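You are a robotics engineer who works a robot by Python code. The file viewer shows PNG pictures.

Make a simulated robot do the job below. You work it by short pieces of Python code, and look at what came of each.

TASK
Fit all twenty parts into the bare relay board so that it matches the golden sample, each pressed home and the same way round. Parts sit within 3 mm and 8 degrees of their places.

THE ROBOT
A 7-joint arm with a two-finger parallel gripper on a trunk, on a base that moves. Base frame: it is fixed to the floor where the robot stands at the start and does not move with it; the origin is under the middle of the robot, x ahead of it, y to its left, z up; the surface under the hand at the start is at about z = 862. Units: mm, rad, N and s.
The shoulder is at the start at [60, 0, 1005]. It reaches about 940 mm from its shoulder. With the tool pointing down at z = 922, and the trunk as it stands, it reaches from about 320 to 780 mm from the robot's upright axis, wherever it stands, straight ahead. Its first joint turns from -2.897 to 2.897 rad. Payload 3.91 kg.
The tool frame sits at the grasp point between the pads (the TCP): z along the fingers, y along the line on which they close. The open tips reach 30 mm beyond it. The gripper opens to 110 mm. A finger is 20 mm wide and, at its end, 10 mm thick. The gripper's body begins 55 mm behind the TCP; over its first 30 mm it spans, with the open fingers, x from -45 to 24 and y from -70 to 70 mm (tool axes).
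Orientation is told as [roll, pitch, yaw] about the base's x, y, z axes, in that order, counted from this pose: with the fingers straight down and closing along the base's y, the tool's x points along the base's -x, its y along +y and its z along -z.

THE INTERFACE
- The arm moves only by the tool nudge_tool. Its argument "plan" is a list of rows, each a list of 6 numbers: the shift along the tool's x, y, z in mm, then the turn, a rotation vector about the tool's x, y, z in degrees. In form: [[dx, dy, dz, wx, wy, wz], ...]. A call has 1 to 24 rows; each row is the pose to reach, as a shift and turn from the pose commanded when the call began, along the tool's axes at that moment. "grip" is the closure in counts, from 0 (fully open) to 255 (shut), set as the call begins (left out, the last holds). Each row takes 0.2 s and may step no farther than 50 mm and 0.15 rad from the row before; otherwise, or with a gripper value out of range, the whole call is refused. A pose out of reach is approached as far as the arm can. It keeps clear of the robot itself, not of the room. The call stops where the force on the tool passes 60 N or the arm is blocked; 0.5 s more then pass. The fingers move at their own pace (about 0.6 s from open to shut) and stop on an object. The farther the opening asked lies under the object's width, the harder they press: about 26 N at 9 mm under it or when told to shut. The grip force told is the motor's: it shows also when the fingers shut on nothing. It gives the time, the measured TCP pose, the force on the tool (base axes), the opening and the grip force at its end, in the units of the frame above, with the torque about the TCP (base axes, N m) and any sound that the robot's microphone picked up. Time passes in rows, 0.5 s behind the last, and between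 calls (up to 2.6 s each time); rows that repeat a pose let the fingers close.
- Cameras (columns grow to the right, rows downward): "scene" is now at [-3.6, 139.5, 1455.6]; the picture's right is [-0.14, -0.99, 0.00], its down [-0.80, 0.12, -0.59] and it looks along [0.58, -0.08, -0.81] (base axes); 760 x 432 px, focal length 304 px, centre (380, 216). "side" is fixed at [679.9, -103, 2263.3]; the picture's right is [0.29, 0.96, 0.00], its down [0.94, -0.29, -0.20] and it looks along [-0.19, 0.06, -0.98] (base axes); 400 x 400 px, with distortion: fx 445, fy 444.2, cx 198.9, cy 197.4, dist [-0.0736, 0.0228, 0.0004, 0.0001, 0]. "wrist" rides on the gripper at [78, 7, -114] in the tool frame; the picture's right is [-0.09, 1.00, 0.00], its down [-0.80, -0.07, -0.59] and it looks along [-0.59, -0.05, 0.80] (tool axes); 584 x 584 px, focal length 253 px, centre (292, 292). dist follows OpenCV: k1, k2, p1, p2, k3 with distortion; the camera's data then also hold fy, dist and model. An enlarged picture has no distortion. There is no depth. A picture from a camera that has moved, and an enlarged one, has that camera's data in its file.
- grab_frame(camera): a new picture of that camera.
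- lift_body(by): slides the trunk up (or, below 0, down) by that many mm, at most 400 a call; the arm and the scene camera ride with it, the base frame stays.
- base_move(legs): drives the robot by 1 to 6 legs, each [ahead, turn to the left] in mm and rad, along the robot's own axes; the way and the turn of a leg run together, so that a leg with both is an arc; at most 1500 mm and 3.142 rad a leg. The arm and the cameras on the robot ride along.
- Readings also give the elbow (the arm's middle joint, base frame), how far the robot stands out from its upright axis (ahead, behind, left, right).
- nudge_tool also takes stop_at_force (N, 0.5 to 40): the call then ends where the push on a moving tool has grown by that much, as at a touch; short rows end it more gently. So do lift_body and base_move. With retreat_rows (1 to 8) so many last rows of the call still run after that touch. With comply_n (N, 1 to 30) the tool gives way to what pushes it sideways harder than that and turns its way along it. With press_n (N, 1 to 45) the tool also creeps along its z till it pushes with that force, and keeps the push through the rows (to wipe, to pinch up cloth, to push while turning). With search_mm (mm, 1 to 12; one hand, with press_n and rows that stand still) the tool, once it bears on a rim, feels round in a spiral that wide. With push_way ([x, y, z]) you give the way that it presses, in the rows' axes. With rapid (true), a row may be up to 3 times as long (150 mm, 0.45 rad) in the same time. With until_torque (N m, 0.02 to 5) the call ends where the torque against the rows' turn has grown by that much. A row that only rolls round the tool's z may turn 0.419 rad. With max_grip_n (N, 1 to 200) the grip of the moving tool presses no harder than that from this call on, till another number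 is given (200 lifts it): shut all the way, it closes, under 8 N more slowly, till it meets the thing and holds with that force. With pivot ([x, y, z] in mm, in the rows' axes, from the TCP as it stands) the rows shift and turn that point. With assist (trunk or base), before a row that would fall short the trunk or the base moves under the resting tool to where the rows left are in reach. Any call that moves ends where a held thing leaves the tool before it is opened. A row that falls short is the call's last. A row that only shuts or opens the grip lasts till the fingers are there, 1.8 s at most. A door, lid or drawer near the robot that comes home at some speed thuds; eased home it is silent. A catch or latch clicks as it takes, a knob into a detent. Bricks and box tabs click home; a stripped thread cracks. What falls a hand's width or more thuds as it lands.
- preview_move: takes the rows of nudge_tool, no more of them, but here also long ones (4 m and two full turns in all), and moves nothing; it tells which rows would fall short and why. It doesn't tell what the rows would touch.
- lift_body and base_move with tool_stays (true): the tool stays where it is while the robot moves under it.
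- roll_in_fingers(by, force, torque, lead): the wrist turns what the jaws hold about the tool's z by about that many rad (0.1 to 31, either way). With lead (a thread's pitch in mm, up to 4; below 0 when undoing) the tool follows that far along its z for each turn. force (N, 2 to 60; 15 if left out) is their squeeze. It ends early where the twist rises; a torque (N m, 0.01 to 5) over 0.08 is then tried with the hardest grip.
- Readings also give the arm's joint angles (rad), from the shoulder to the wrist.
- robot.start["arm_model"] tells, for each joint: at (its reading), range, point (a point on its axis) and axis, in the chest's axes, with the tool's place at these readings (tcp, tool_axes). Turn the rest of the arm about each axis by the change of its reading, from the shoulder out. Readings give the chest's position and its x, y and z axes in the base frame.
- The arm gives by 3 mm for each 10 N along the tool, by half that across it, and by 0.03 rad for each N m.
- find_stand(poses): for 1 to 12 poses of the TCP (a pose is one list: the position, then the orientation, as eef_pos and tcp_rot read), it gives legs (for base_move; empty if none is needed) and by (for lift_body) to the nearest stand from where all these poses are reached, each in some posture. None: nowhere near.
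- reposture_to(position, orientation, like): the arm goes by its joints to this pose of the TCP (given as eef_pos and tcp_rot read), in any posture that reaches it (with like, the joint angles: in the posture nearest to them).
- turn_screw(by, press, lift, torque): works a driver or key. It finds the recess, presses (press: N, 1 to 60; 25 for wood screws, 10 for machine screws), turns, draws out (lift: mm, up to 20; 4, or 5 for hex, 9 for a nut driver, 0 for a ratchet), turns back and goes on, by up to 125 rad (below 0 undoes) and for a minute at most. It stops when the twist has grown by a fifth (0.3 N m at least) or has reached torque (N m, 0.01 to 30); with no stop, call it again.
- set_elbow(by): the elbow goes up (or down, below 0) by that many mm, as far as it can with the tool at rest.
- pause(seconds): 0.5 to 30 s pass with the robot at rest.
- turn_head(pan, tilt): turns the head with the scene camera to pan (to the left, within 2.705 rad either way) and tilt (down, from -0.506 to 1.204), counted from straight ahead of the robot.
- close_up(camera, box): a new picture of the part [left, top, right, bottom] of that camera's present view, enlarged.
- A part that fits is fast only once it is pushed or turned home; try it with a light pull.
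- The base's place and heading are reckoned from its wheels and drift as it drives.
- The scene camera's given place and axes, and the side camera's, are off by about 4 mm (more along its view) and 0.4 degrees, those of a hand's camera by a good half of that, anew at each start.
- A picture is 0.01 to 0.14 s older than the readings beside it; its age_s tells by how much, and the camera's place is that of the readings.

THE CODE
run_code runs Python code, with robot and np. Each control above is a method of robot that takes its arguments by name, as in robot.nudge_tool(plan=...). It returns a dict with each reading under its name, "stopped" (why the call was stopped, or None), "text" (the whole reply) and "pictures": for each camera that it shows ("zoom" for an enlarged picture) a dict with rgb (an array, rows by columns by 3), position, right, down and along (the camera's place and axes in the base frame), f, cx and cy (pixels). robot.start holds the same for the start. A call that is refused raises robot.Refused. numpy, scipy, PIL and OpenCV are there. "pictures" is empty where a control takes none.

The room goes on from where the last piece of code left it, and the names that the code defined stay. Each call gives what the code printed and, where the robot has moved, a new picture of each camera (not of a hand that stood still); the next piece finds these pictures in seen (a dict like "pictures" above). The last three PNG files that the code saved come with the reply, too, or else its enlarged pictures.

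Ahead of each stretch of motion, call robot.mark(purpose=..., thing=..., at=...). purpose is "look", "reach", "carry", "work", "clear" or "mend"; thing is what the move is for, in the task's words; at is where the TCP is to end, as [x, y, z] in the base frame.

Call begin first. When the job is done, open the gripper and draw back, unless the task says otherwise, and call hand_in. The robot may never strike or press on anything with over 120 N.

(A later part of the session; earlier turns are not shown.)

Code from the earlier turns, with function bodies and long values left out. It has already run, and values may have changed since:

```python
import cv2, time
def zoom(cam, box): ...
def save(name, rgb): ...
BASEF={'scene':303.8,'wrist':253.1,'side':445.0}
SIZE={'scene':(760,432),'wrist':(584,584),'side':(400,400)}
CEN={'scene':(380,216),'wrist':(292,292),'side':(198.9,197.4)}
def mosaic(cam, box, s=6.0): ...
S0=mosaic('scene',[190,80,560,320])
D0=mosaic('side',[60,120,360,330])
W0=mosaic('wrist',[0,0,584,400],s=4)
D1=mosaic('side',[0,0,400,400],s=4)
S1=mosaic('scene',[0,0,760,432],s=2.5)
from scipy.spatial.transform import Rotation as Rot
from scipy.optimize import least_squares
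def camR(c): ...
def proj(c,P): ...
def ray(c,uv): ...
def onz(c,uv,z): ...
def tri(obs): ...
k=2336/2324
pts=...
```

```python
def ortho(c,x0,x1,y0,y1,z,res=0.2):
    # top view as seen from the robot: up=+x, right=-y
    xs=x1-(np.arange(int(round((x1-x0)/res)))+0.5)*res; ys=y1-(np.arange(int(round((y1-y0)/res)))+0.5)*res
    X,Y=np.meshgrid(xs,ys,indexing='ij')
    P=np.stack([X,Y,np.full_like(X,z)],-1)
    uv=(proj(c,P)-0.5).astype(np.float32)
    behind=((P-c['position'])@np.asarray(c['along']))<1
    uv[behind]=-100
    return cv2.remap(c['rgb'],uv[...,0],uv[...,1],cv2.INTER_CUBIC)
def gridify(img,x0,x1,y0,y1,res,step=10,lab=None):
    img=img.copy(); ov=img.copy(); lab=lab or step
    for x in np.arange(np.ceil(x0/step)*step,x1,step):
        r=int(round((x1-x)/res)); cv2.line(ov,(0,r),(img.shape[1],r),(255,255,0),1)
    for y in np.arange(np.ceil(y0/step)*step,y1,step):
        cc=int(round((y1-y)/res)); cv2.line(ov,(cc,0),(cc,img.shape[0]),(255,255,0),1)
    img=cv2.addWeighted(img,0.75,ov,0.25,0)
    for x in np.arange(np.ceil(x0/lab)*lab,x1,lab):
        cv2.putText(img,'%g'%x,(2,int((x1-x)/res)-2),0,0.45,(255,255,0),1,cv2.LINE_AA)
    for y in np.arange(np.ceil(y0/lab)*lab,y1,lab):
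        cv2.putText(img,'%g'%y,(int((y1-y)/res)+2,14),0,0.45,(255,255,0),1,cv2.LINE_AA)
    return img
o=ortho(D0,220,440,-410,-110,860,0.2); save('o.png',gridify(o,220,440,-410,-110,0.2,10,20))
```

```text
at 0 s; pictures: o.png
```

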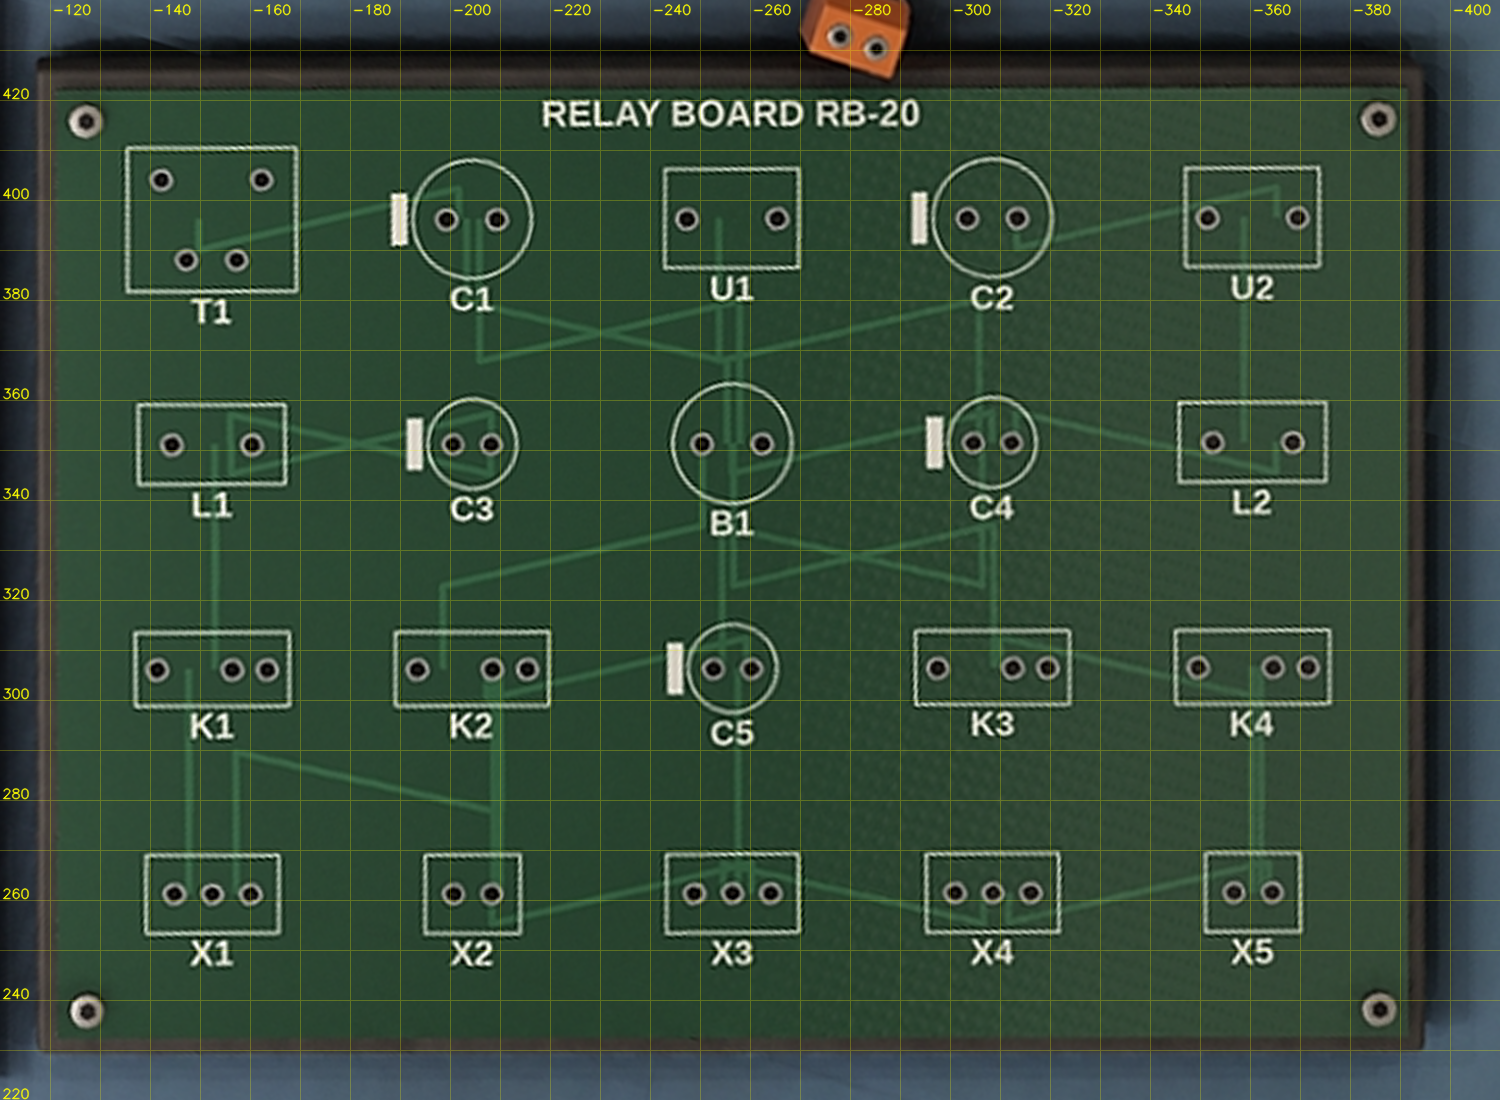

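```python
NAMES=[['X1','X2','X3','X4','X5'],['K1','K2','C5','K3','K4'],['L1','C3','B1','C4','L2'],['T1','C1','U1','C2','U2']]
PL={}
for i,row in enumerate(NAMES):
    for j,n in enumerate(row): PL[n]=np.array([(i-1.5)*45,(2-j)*52.0])
def pins_of(n):
    if n=='T1': return [(8,10),(8,-10),(-8,5),(-8,-5)]
    if n in('C1','C2'): return [(0,5),(0,-5)]
    if n[0]=='C': return [(0,3.8),(0,-3.8)]
    if n[0]=='U': return [(0,9),(0,-9)]
    if n[0]=='L': return [(0,8),(0,-8)]
    if n[0]=='B': return [(0,6),(0,-6)]
    if n[0]=='K': return [(0,11),(0,-4),(0,-11)]
    if n in('X2','X5'): return [(0,3.8),(0,-3.8)]
    return [(0,7.6),(0,0),(0,-7.6)]
HOLES=np.array([PL[n]+np.array(p) for n in PL for p in pins_of(n)]); HN=[n for n in PL for p in pins_of(n)]
def board_pts(b,H=None):
    H=HOLES if H is None else np.atleast_2d(H)
    c,s=np.cos(b[3]),np.sin(b[3])
    return np.stack([b[0]+c*H[:,0]-s*H[:,1],b[1]+s*H[:,0]+c*H[:,1],np.full(len(H),b[2])],-1)
def ringT(res):
    n=int(3.0/res); g=(np.arange(-n,n+1))*res; r=np.hypot(*np.meshgrid(g,g))
    T=np.where(r<1.35,10,np.where(r<2.3,130,50)).astype(np.float32)
    return cv2.GaussianBlur(T,(0,0),0.3/res)
def detect_holes(c,b,search=2.5,thr=0.75,res=0.1):
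    T=ringT(res); out={}
    for i,P in enumerate(board_pts(b)):
        q=(P-c['position'])@camR(c)
        if q[2]<20: continue
        uv=proj(c,P); h,w=c['rgb'].shape[:2]
        if not(5<uv[0]<w-5 and 5<uv[1]<h-5): continue
        m=search+3.05
        o=ortho(c,P[0]-m,P[0]+m,P[1]-m,P[1]+m,P[2],res)[...,0].astype(np.float32)
        R=cv2.matchTemplate(o,T,cv2.TM_CCOEFF_NORMED)
        _,mx,_,(cx,cy)=cv2.minMaxLoc(R)
        if mx<thr or cx in(0,R.shape[1]-1) or cy in(0,R.shape[0]-1): continue
        dx=0.5*(R[cy,cx-1]-R[cy,cx+1])/(R[cy,cx-1]-2*R[cy,cx]+R[cy,cx+1]); dy=0.5*(R[cy-1,cx]-R[cy+1,cx])/(R[cy-1,cx]-2*R[cy,cx]+R[cy+1,cx])
        hh=T.shape[0]/2
        Q=np.array([P[0]+m-(cy+dy+hh)*res,P[1]+m-(cx+dx+hh)*res,P[2]])
        out[i]=proj(c,Q)
    return out
bD=[328.9,-256.5,860,0.002]
hD=detect_holes(D0,bD); print(len(hD))
def fitb(c,h,b0,z=None):
    idx=list(h); uv=np.array([h[i] for i in idx])
    f=lambda p:(proj(c,board_pts(p)[idx])-uv).ravel()
    r=least_squares(f,b0); return r.x,np.sqrt(np.mean(r.fun**2))
print(fitb(D0,hD,bD))
Q=np.array([onz(D0,hD[i],860) for i in hD]); bb,_=fitb(D0,hD,bD)
Q=np.array([onz(D0,hD[i],bb[2]) for i in hD]); print(np.round((Q-board_pts(bb)[list(hD)])[:,:2].T,2))
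for c,uvs in((S0,[(1703.5,805),(1784.5,1018)]),(W0,[(753*k,717*k),(637*k,330*k),(85*k,754*k)])):
    print([onz(c,uv,860) for uv in uvs])
print(board_pts(bD,[PL['T1']+(8,10),PL['K1']+(0,11),PL['U2']+(0,-9)]))
```

```text
49
(array([ 328.85, -256.45,  860.48,    0.  ]), np.float64(0.1273979906577747))
[[ 0.15  0.11  0.1   0.06  0.06  0.05  0.13  0.09  0.12  0.09  0.1   0.08  0.1  -0.03 -0.03 -0.04 -0.05 -0.07 -0.03 -0.04 -0.04  0.02  0.05  0.05
   0.06  0.04  0.05 -0.06 -0.08 -0.06 -0.08 -0.09 -0.07  0.06  0.07  0.03  0.05 -0.08 -0.07 -0.1  -0.11 -0.1  -0.1  -0.11 -0.04 -0.05 -0.05 -0.06
  -0.05]
 [ 0.08  0.12  0.05  0.06  0.02  0.12  0.11  0.07  0.03  0.05  0.06  0.04 -0.    0.04  0.03  0.03  0.02  0.02  0.02  0.03  0.04  0.01 -0.01 -0.01
  -0.07 -0.07 -0.06  0.03  0.01  0.02 -0.02  0.01 -0.01 -0.03 -0.07 -0.1  -0.08  0.04 -0.    0.04  0.01  0.01 -0.03 -0.04 -0.11 -0.09 -0.11 -0.13
  -0.15]]
[array([ 394.33, -148.97,  860.  ]), array([ 295.13, -147.07,  860.  ])]
[array([ 401.29, -145.93,  860.  ]), array([ 302.43, -144.89,  860.  ]), array([ 392.82, -374.18,  860.  ])]
[[ 404.17 -142.35  860.  ]
 [ 306.17 -141.55  860.  ]
 [ 396.63 -369.36  860.  ]]
at 0 s; pictures: none, as the robot has not moved
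```

```python
hS=detect_holes(S0,[328.9-10.5,-256.5-5.8,860,0.002],search=2.5); hW=detect_holes(W0,[328.9-3.3,-256.5-3.8,860,0.002],search=2.5)
print(len(hS),len(hW)); print(fitb(S0,hS,bD),fitb(W0,hW,bD))
for c,n in((S0,'scene'),(S1,'scene'),(D0,'side'),(D1,'side'),(W0,'wrist')): c['name']=n
def corrected(c,e):
    R=camR(c); R2=R@Rot.from_rotvec(e[3:6]).as_matrix(); d=dict(c)
    d['position']=c['position']+R@e[:3]; d['right'],d['down'],d['along']=R2.T; return d
VIEWS=[(D0,hD),(S0,hS),(W0,hW)]
TIES={n:o for n,o in pts.items()}
CAL={'scene':np.zeros(6),'side':np.zeros(6),'wrist':np.zeros(6)}; BOARD=np.array([326,-259,858,0.0])
SIG={'scene':np.array([3,3,5,.005,.005,.005]),'side':np.array([3,3,5,.005,.005,.005]),'wrist':np.array([1.6,1.6,2.5,.003,.003,.003])}
EXTRA=[]
def bundle(verbose=True):
    global BOARD
    names=list(CAL); tn=list(TIES)
    T0=np.array([tri([(corrected(c,CAL[c['name']]),uv) for c,uv in TIES[n]])[0] for n in tn])
    def unpack(p): return {n:p[6*i:6*i+6] for i,n in enumerate(names)},p[18:22],p[22:].reshape(-1,3)
    def f(p,rep=False):
        cal,b,T=unpack(p); r=[]; B=board_pts(b)
        for c,h in VIEWS:
            cc=corrected(c,cal[c['name']]); idx=list(h); uv=np.array([h[i] for i in idx])
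            dist=np.linalg.norm(B[idx]-cc['position'],axis=1)[:,None]
            e=(proj(cc,B[idx])-uv)*dist/c['f']
            if rep: print(c['name'],len(idx),'mean',e.mean(0),'rms',np.sqrt((e**2).mean()))
            r.append(e.ravel()/(0.1*max(1,np.sqrt(len(idx)/6))))
        for t,n in zip(T,tn):
            for c,uv in TIES[n]:
                cc=corrected(c,cal[c['name']]); e=(proj(cc,t)-uv)*np.linalg.norm(t-cc['position'])/c['f']; r.append(e/0.4)
                if rep and np.abs(e).max()>0.8: print('  tie',n,c['name'],e)
        for n in names: r.append(cal[n]/SIG[n])
        for g in EXTRA: r.append(np.atleast_1d(g(cal,b,dict(zip(tn,T)))))
        return np.concatenate(r)
    p0=np.concatenate([CAL[n] for n in names]+[BOARD,T0.ravel()])
    s=least_squares(f,p0,loss='soft_l1',f_scale=2.0,x_scale='jac')
    cal,b,T=unpack(s.x); CAL.update(cal); BOARD=b
    if verbose:
        f(s.x,True); sd=np.sqrt(np.diag(np.linalg.pinv(s.jac.T@s.jac)))
        for i,n in enumerate(names): print(n,cal[n][:3],np.degrees(cal[n][3:]),'sd',sd[6*i:6*i+3],np.degrees(sd[6*i+3:6*i+6]))
        print('board',b[:3],np.degrees(b[3]),'sd',sd[18:21])
    return dict(zip(tn,T))
def C(c): return corrected(c,CAL[c['name']])
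TP=bundle()
for n,t in TP.items(): print(n,t)
```

```text
15 40
(array([ 311.93, -258.21,  868.44,   -0.01]), np.float64(0.06938048066295333)) (array([ 325.26, -259.15,  861.99,   -0.  ]), np.float64(0.20198215679770148))
side 49 mean [-0.01  0.01] rms 0.055455698944983055
scene 15 mean [-0.   -0.01] rms 0.025664770340990482
wrist 40 mean [ 0.   -0.01] rms 0.038393754485164806
  tie goldfootL wrist [0.28 0.85]
  tie fixturecorner side [ 1.6  -2.95]
  tie fixturecorner wrist [-1.73  0.45]
scene [ 2.08 -1.8   8.84] [ 0.09 -0.29 -0.45] sd [1.74 1.63 2.21] [0.09 0.1  0.12]
side [-0.8  -0.34 -0.63] [ 0.18 -0.12  0.22] sd [2.19 2.35 1.91] [0.1  0.08 0.14]
wrist [ 0.83 -0.41 -1.32] [ 0.18 -0.13  0.04] sd [1.41 1.39 2.19] [0.05 0.09 0.11]
board [ 322.63 -258.51  863.29] -0.12812332501549617 sd [1.82 1.44 1.99]
foamFL [501.21 124.98 858.46]
foamFR [ 499.98 -108.89  859.38]
foamNL [213.28 125.88 858.79]
boardscrewFL [ 410.35 -129.62  864.75]
boardscrewFR [ 409.82 -387.87  864.39]
T1hole [ 398.38 -144.55  863.26]
K1hole [ 300.33 -143.53  863.27]
tab [500.26 176.52 849.22]
goldscrewNL [ 517.24 -107.81  886.09]
goldscrewNR [ 516.88 -366.08  885.88]
goldscrewFR [ 653.11 -366.1  1000.58]
goldfootL [ 503.35 -127.21  858.01]
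fixturecorner [555.38 198.93 884.1 ]
meascorner [649.73 198.72 929.73]
signcorner [689.85 248.33 968.93]
at 0 s; pictures: none, as the robot has not moved
```

```python
ZT=849.0
partsD={'g1':(917,680),'g2':(881,895),'g3':(1086,1016),'bA':(976,770),'bB':(1231,199),'rA':(608,715),'rB':(1690,231),'LA':(1125,723),'LB':(662,677),
'pA':(1146,815),'pB':(1188,513),'pC':(1331,354),'kB':(1101,302),'UA':(1135,403),'UB':(1070,100),'oA':(376,657),'oB':(1206,338),'bz':(1374,173),'kA':(752,195)}
PP={n:onz(C(D0),uv,ZT+10) for n,uv in partsD.items()}
PP['kA']=onz(C(S0),(1500,1190),875)
for n in PP: print(n,PP[n])
def look(cam,P,half=25,ref=None):
    # enlarged picture around point P, about +-half mm
    c=C(ref) ; W,H=SIZE[cam]; f0=BASEF[cam]; cx0,cy0=CEN[cam]
    q=(np.asarray(P)-c['position'])@camR(c); u=f0*q[0]/q[2]+cx0; v=f0*q[1]/q[2]+cy0
    if not(q[2]>0 and 0<u<W and 0<v<H): return None
    hh=max(f0*half/q[2],H/12); hw=hh*W/H
    l=min(max(u-hw,0),W-2*hw); t=min(max(v-hh,0),H-2*hh)
    z=zoom(cam,[l,t,l+2*hw,t+2*hh]); z=dict(z); z['name']=cam; return z
def aim(c,P,half=25,N=400,up=None):
    # virtual camera looking straight at P
    P=np.asarray(P,float); a=P-c['position']; d=np.linalg.norm(a); a=a/d
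    dn=np.asarray(c['down']) if up is None else -np.asarray(up,float)
    r=np.cross(dn,a); r/=np.linalg.norm(r); dn=np.cross(a,r)
    v=dict(position=c['position'],right=r,down=dn,along=a,f=N/2*d/half,cx=N/2,cy=N/2)
    g=np.stack(np.meshgrid(np.arange(N)+.5,np.arange(N)+.5),-1)
    uv=(proj(c,c['position']+100*ray(v,g))-0.5).astype(np.float32)
    v['rgb']=cv2.remap(c['rgb'],uv[...,0],uv[...,1],cv2.INTER_CUBIC); return v
Z0={}
for n in PP:
    Z0[n]={'side':D0,'scene':S0,'wrist':look('wrist',PP[n],25,W0)}
def sheet(ns,fn,N=400):
    rows=[]
    for n in ns:
        row=[]
        for cam in('side','scene','wrist'):
            c=Z0[n][cam]
            im=np.zeros((N,N,3),np.uint8) if c is None else aim(C(c),PP[n],28,N,up=(1,0,0))['rgb']
            im=np.clip(255*(im/255.)**0.75,0,255).astype(np.uint8)
            cv2.putText(im,n+' '+cam,(5,20),0,0.6,(255,255,0),2); row.append(im)
        rows.append(np.vstack(row))
    save(fn,np.hstack(rows))
sheet(['g1','g2','g3','oA','oB'],'a.png'); sheet(['pA','pB','pC','kB','kA'],'b.png'); sheet(['UA','UB','bz','LA','LB'],'c.png')
```

```text
g1 [524.9  -13.89 859.  ]
g2 [626.43 -65.63 859.  ]
g3 [716.43  16.84 859.  ]
bA [579.3    1.38 859.  ]
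bB [323.24 230.47 859.  ]
rA [ 494.38 -175.09  859.  ]
rB [414.84 464.12 859.  ]
LA [578.99  83.88 859.  ]
LB [ 483.5  -142.19  859.  ]
pA [627.94  79.11 859.  ]
pB [482.22 151.69 859.  ]
pC [422.13 253.79 859.  ]
kB [357.58 144.01 859.  ]
UA [416.54 143.78 859.  ]
UB [242.87 164.01 859.  ]
oA [ 428.46 -283.93  859.  ]
oB [393.62 192.03 859.  ]
bz [332.42 310.3  859.  ]
kA [243.39 -19.69 875.  ]
at 0 s; pictures: a.png, b.png, c.png
```

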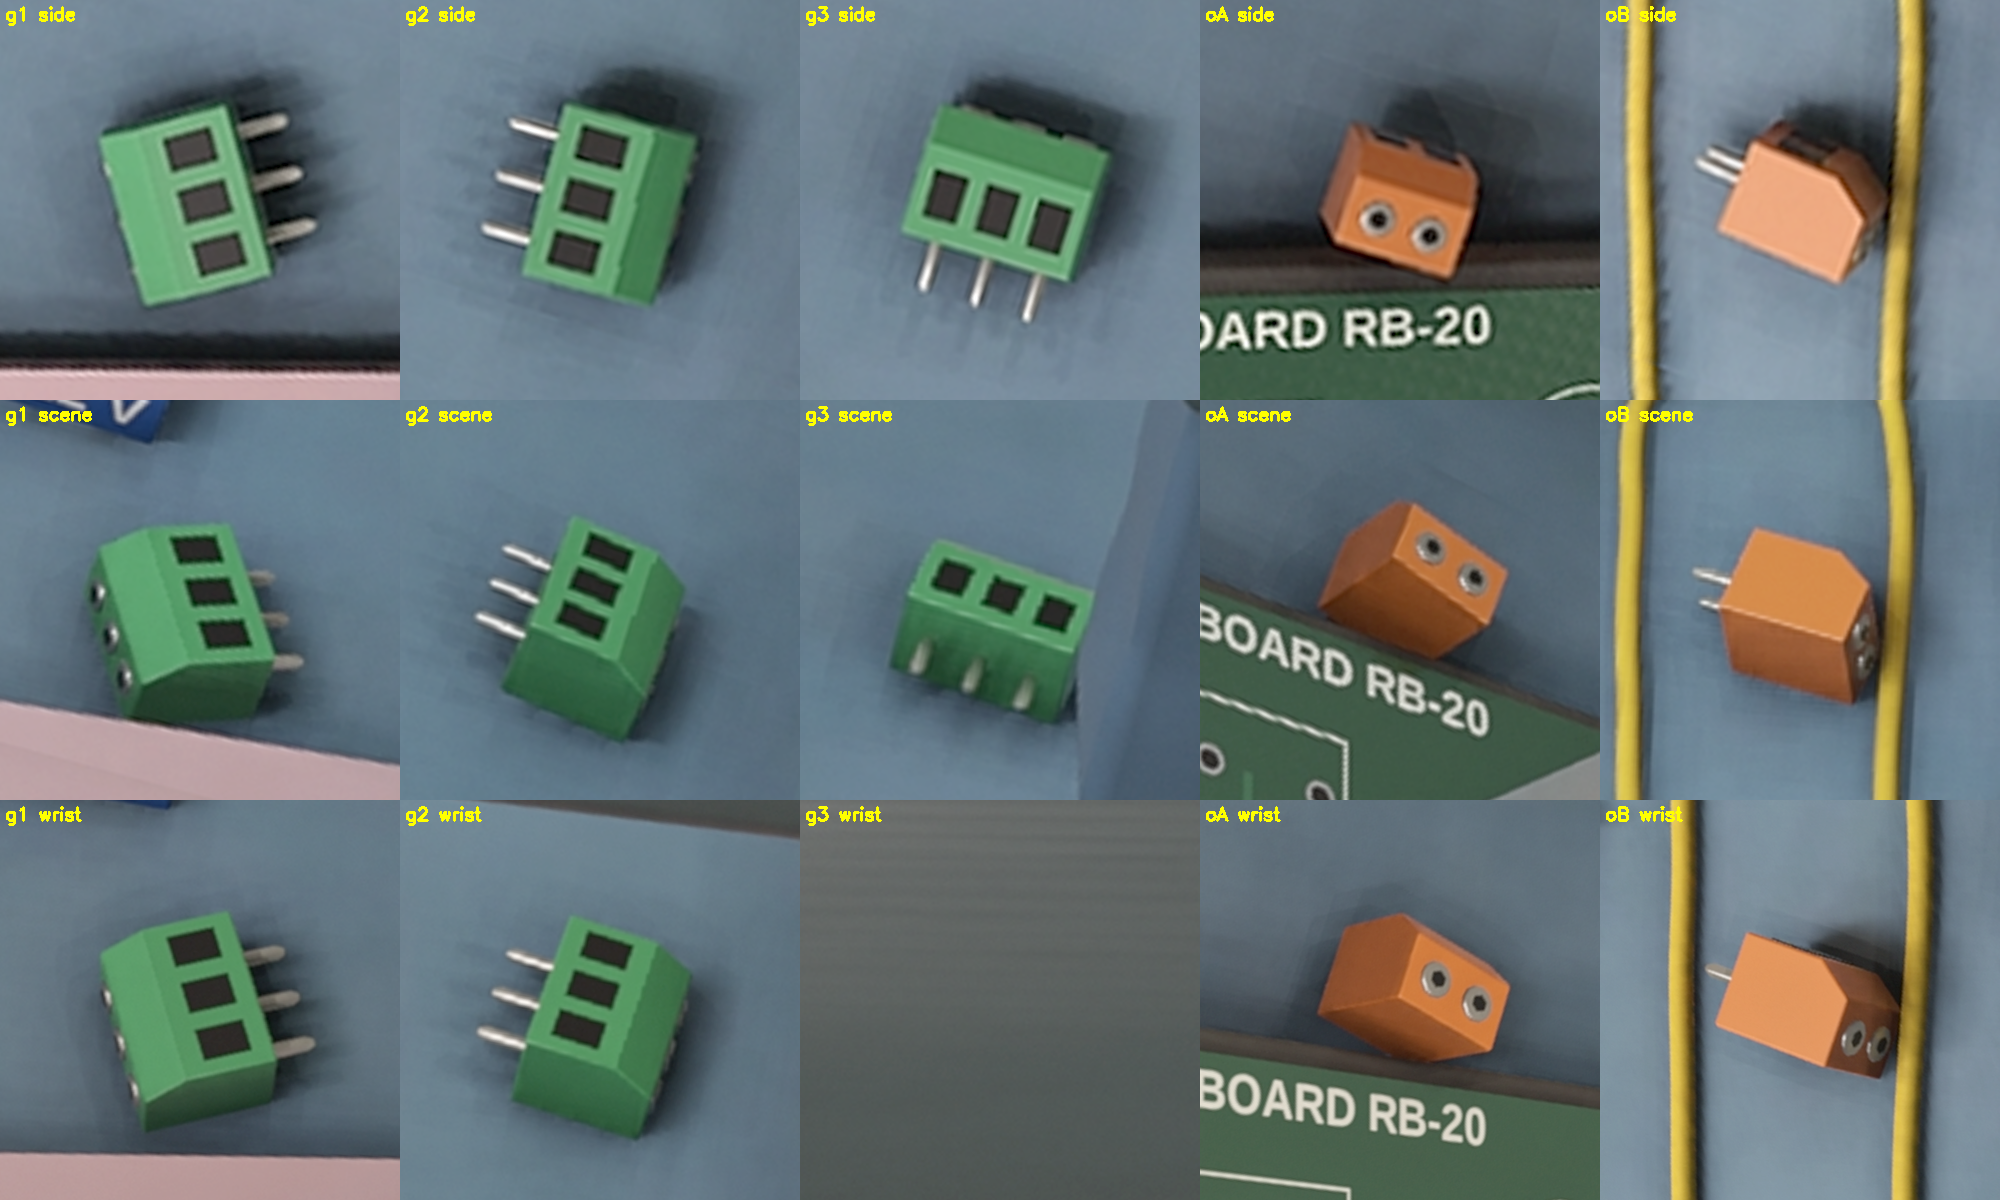

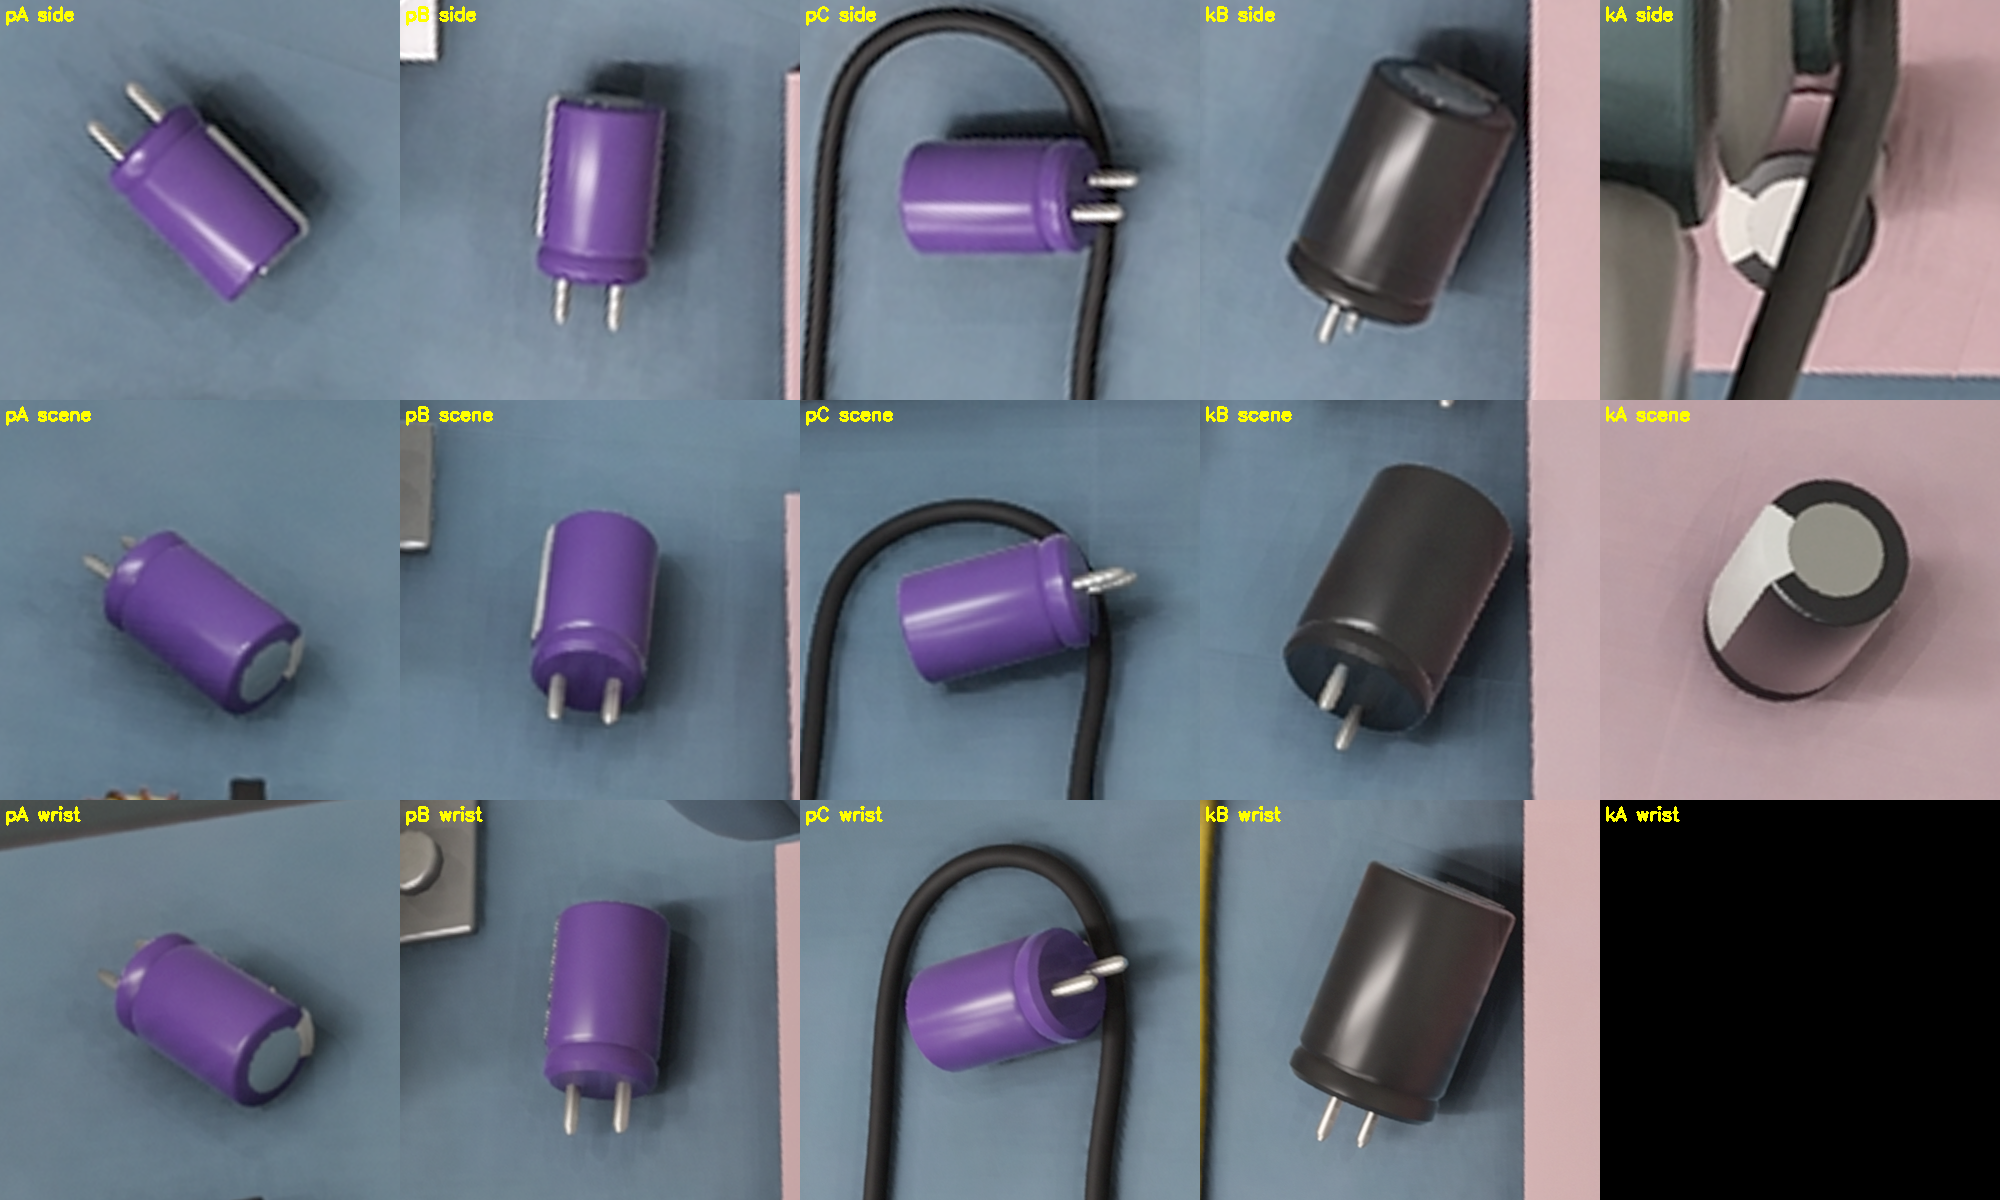

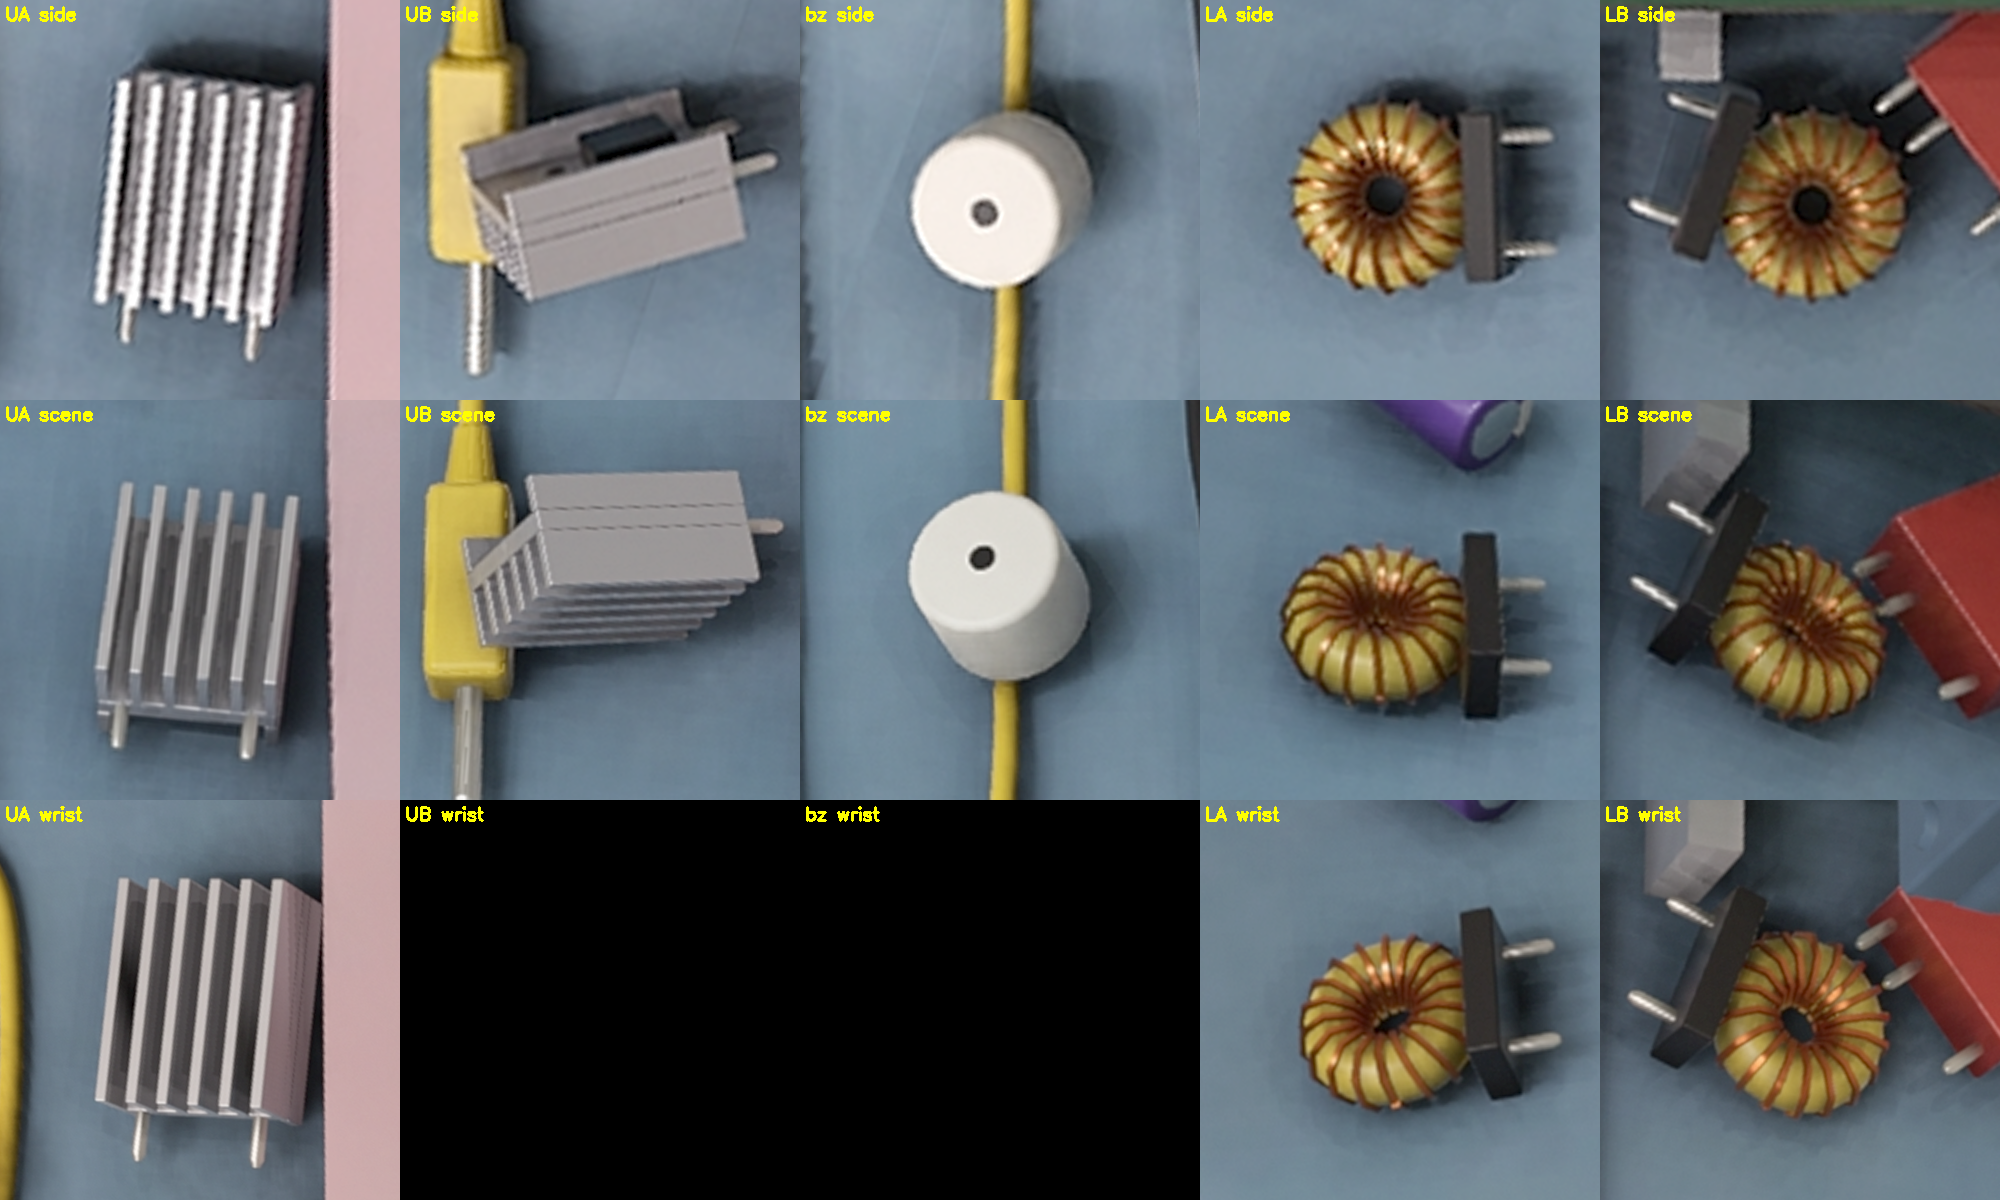

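```python
sheet(['bA','bB','rA','rB'],'a.png')
gs=(TP['goldscrewNL']+TP['goldscrewFR'])/2
v=aim(C(D0),gs+[0,0,10],160,1500,up=(1,0,0)); save('b.png',np.clip(255*(v['rgb'][200:1300]/255.)**0.7,0,255))
v=aim(C(S0),gs+[0,0,10],150,1500,up=(1,0,0)); save('c.png',np.clip(255*(v['rgb'][200:1300]/255.)**0.7,0,255))
```

```text
at 0 s; pictures: a.png, b.png, c.png
```

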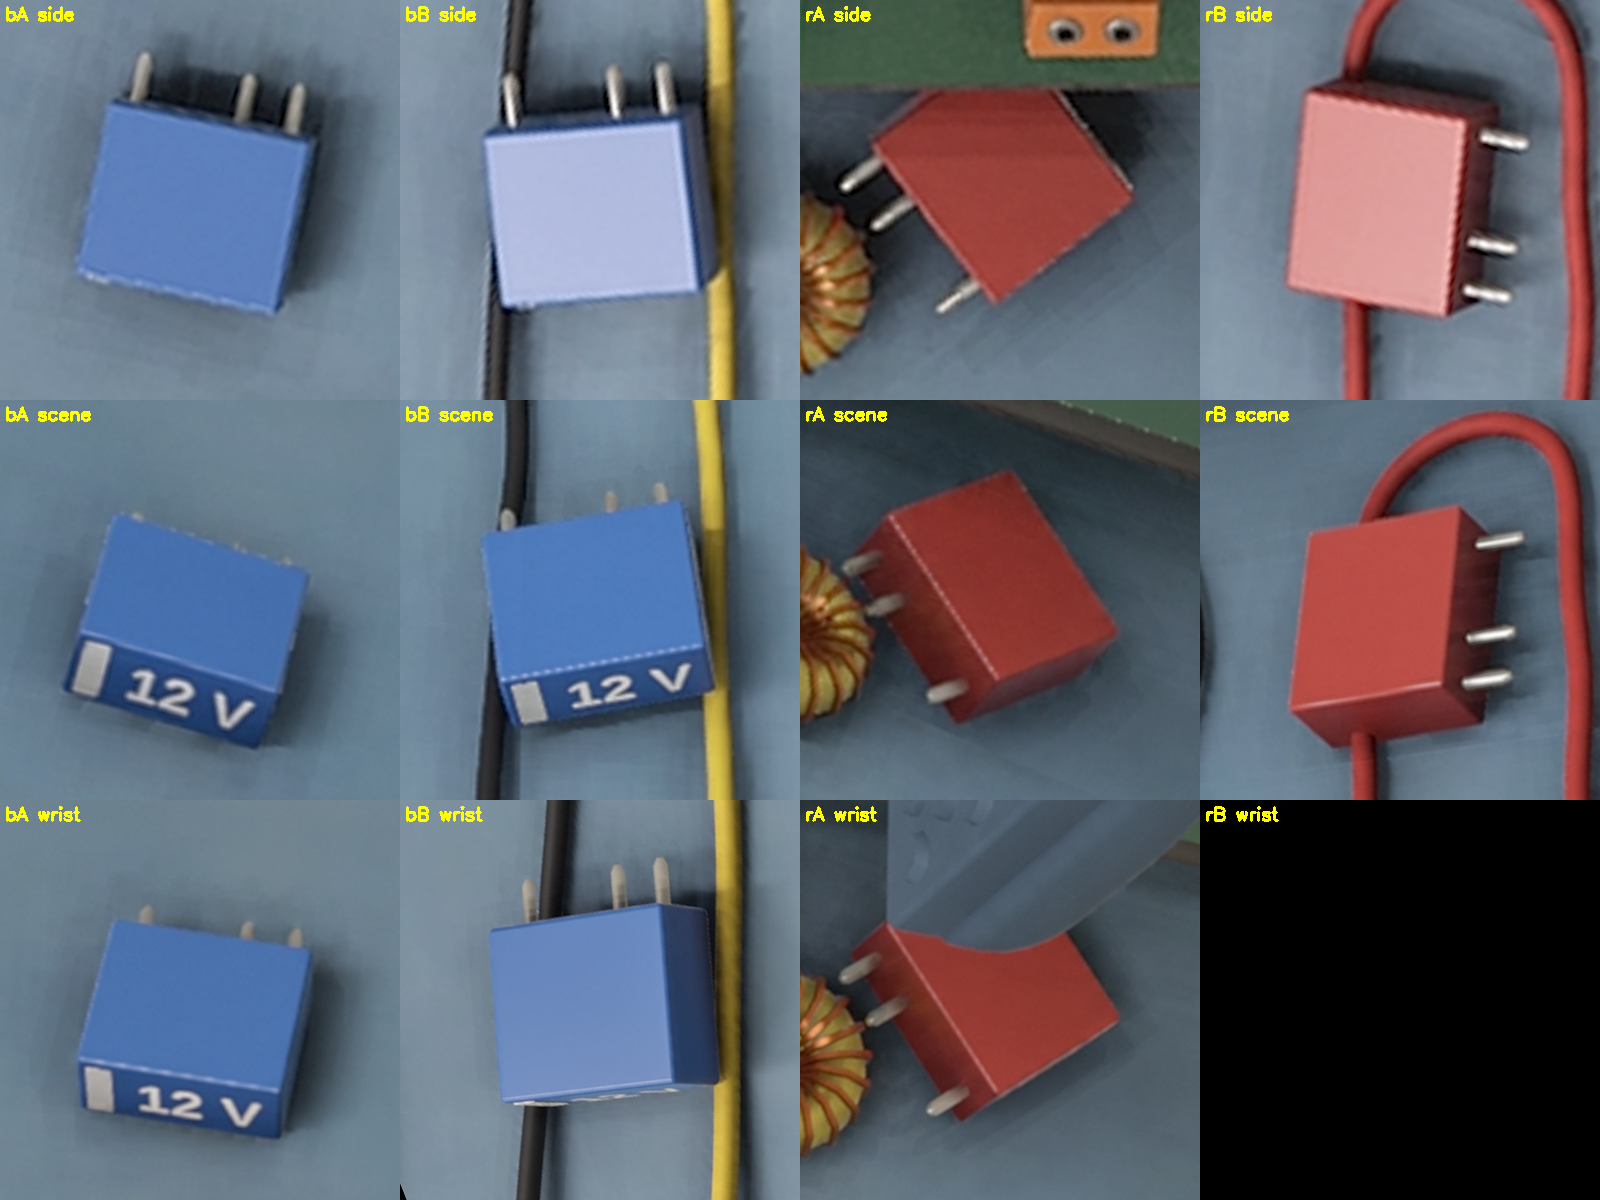

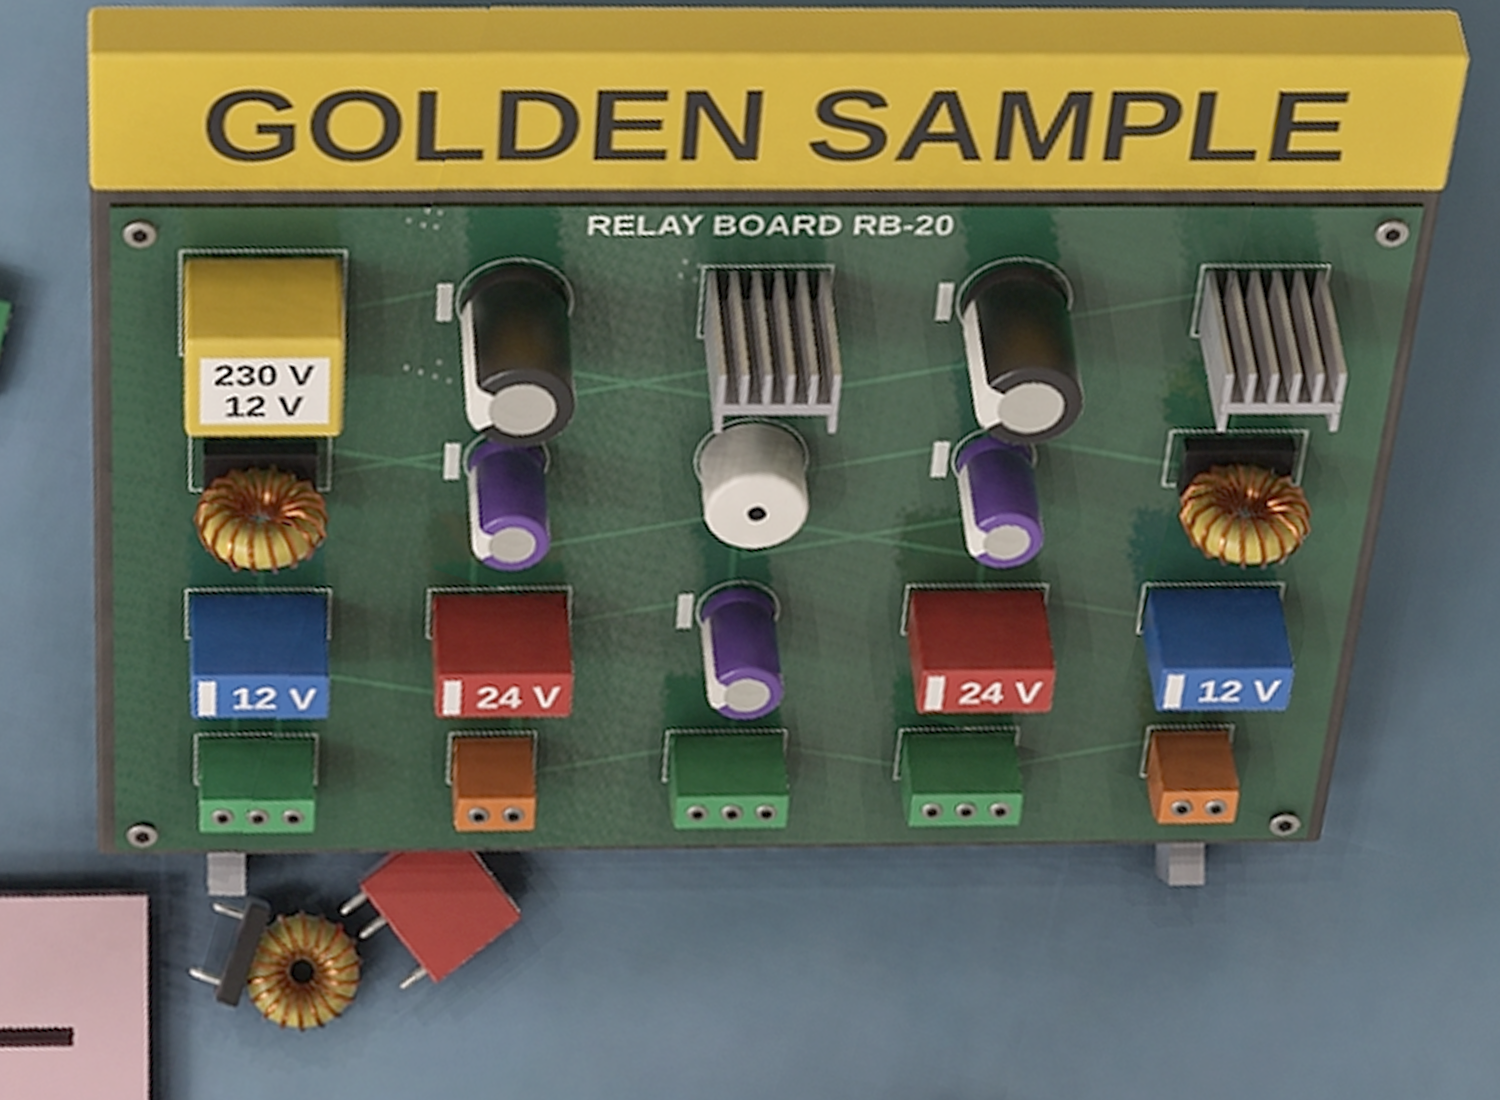

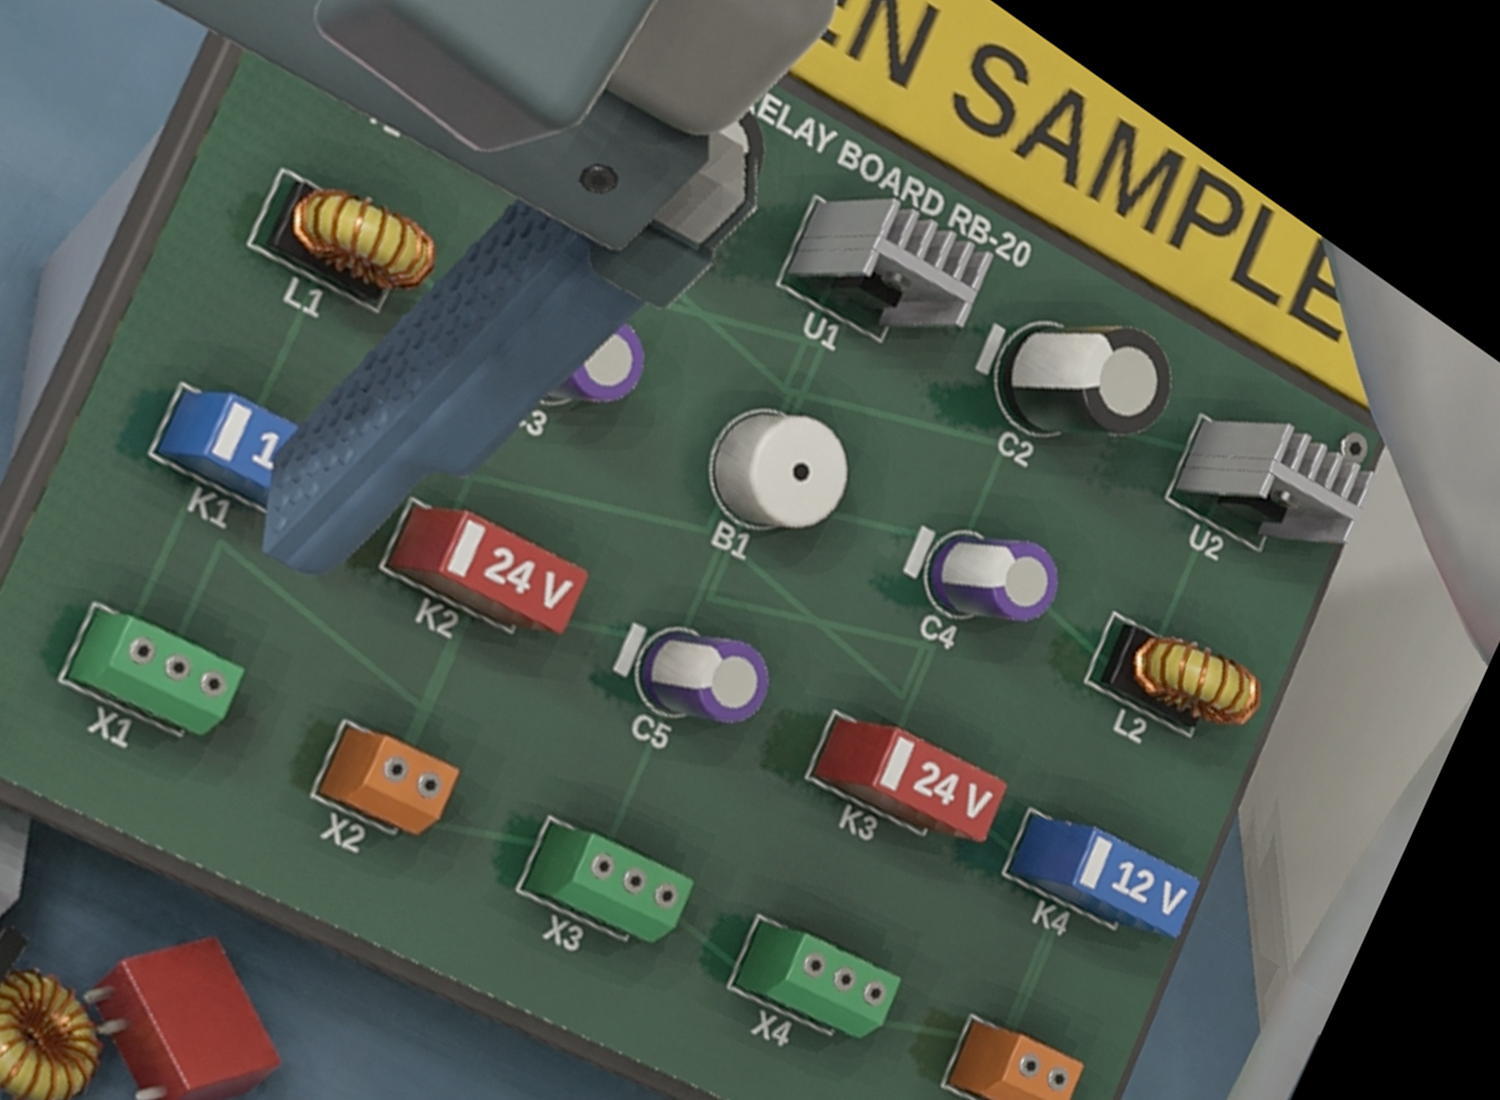

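```python
R0=np.diag([-1.,1,-1])
def rpy2R(rpy): return Rot.from_euler('xyz',rpy).as_matrix()@R0
def R2rpy(R): return Rot.from_matrix(R@R0).as_euler('xyz')
P0=np.array(robot.start['eef_pos']); Rt0=rpy2R(robot.start['tcp_rot'])
Sg=mosaic('scene',[370,0,520,170]); Sg['name']='scene'
def boxedges(lo,hi):
    c=np.array([[x,y,z] for x in(lo[0],hi[0]) for y in(lo[1],hi[1]) for z in(lo[2],hi[2])],float)
    return [(c[i],c[j]) for i in range(8) for j in range(i) if bin(i^j).count('1')==1]
def drawE(img,c,E,P=np.zeros(3),R=np.eye(3),col=(255,255,0)):
    for a,b in E:
        t=np.linspace(0,1,12)[:,None]; Q=P+(a+t*(b-a))@R.T
        ok=((Q-c['position'])@np.asarray(c['along']))>5
        if ok.sum()<2: continue
        uv=np.clip(proj(c,Q[ok])-0.5,-3000,6000)
        cv2.polylines(img,[np.round(uv*16).astype(np.int32)],False,col,1,cv2.LINE_AA,4)
E=boxedges((-10,55,-55),(10,65,30))+boxedges((-10,-65,-55),(10,-55,30))+boxedges((-45,-70,-85),(24,70,-55))+boxedges((74,3,-118),(82,11,-110))
a=aim(C(Sg),P0+[0,0,90],150,900); im=a['rgb'].copy(); drawE(im,a,E,P0,Rt0)
b=aim(C(D1),P0+[0,0,90],150,900); im2=b['rgb'].copy(); drawE(im2,b,E,P0,Rt0)
save('a.png',np.hstack([im,im2])); GA,GB=a,b
im=W0['rgb'].copy(); drawE(im,C(W0),E,P0,Rt0); save('b.png',im[880:1400,400:2000])
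```

```text
at 0 s; pictures: a.png, b.png
```

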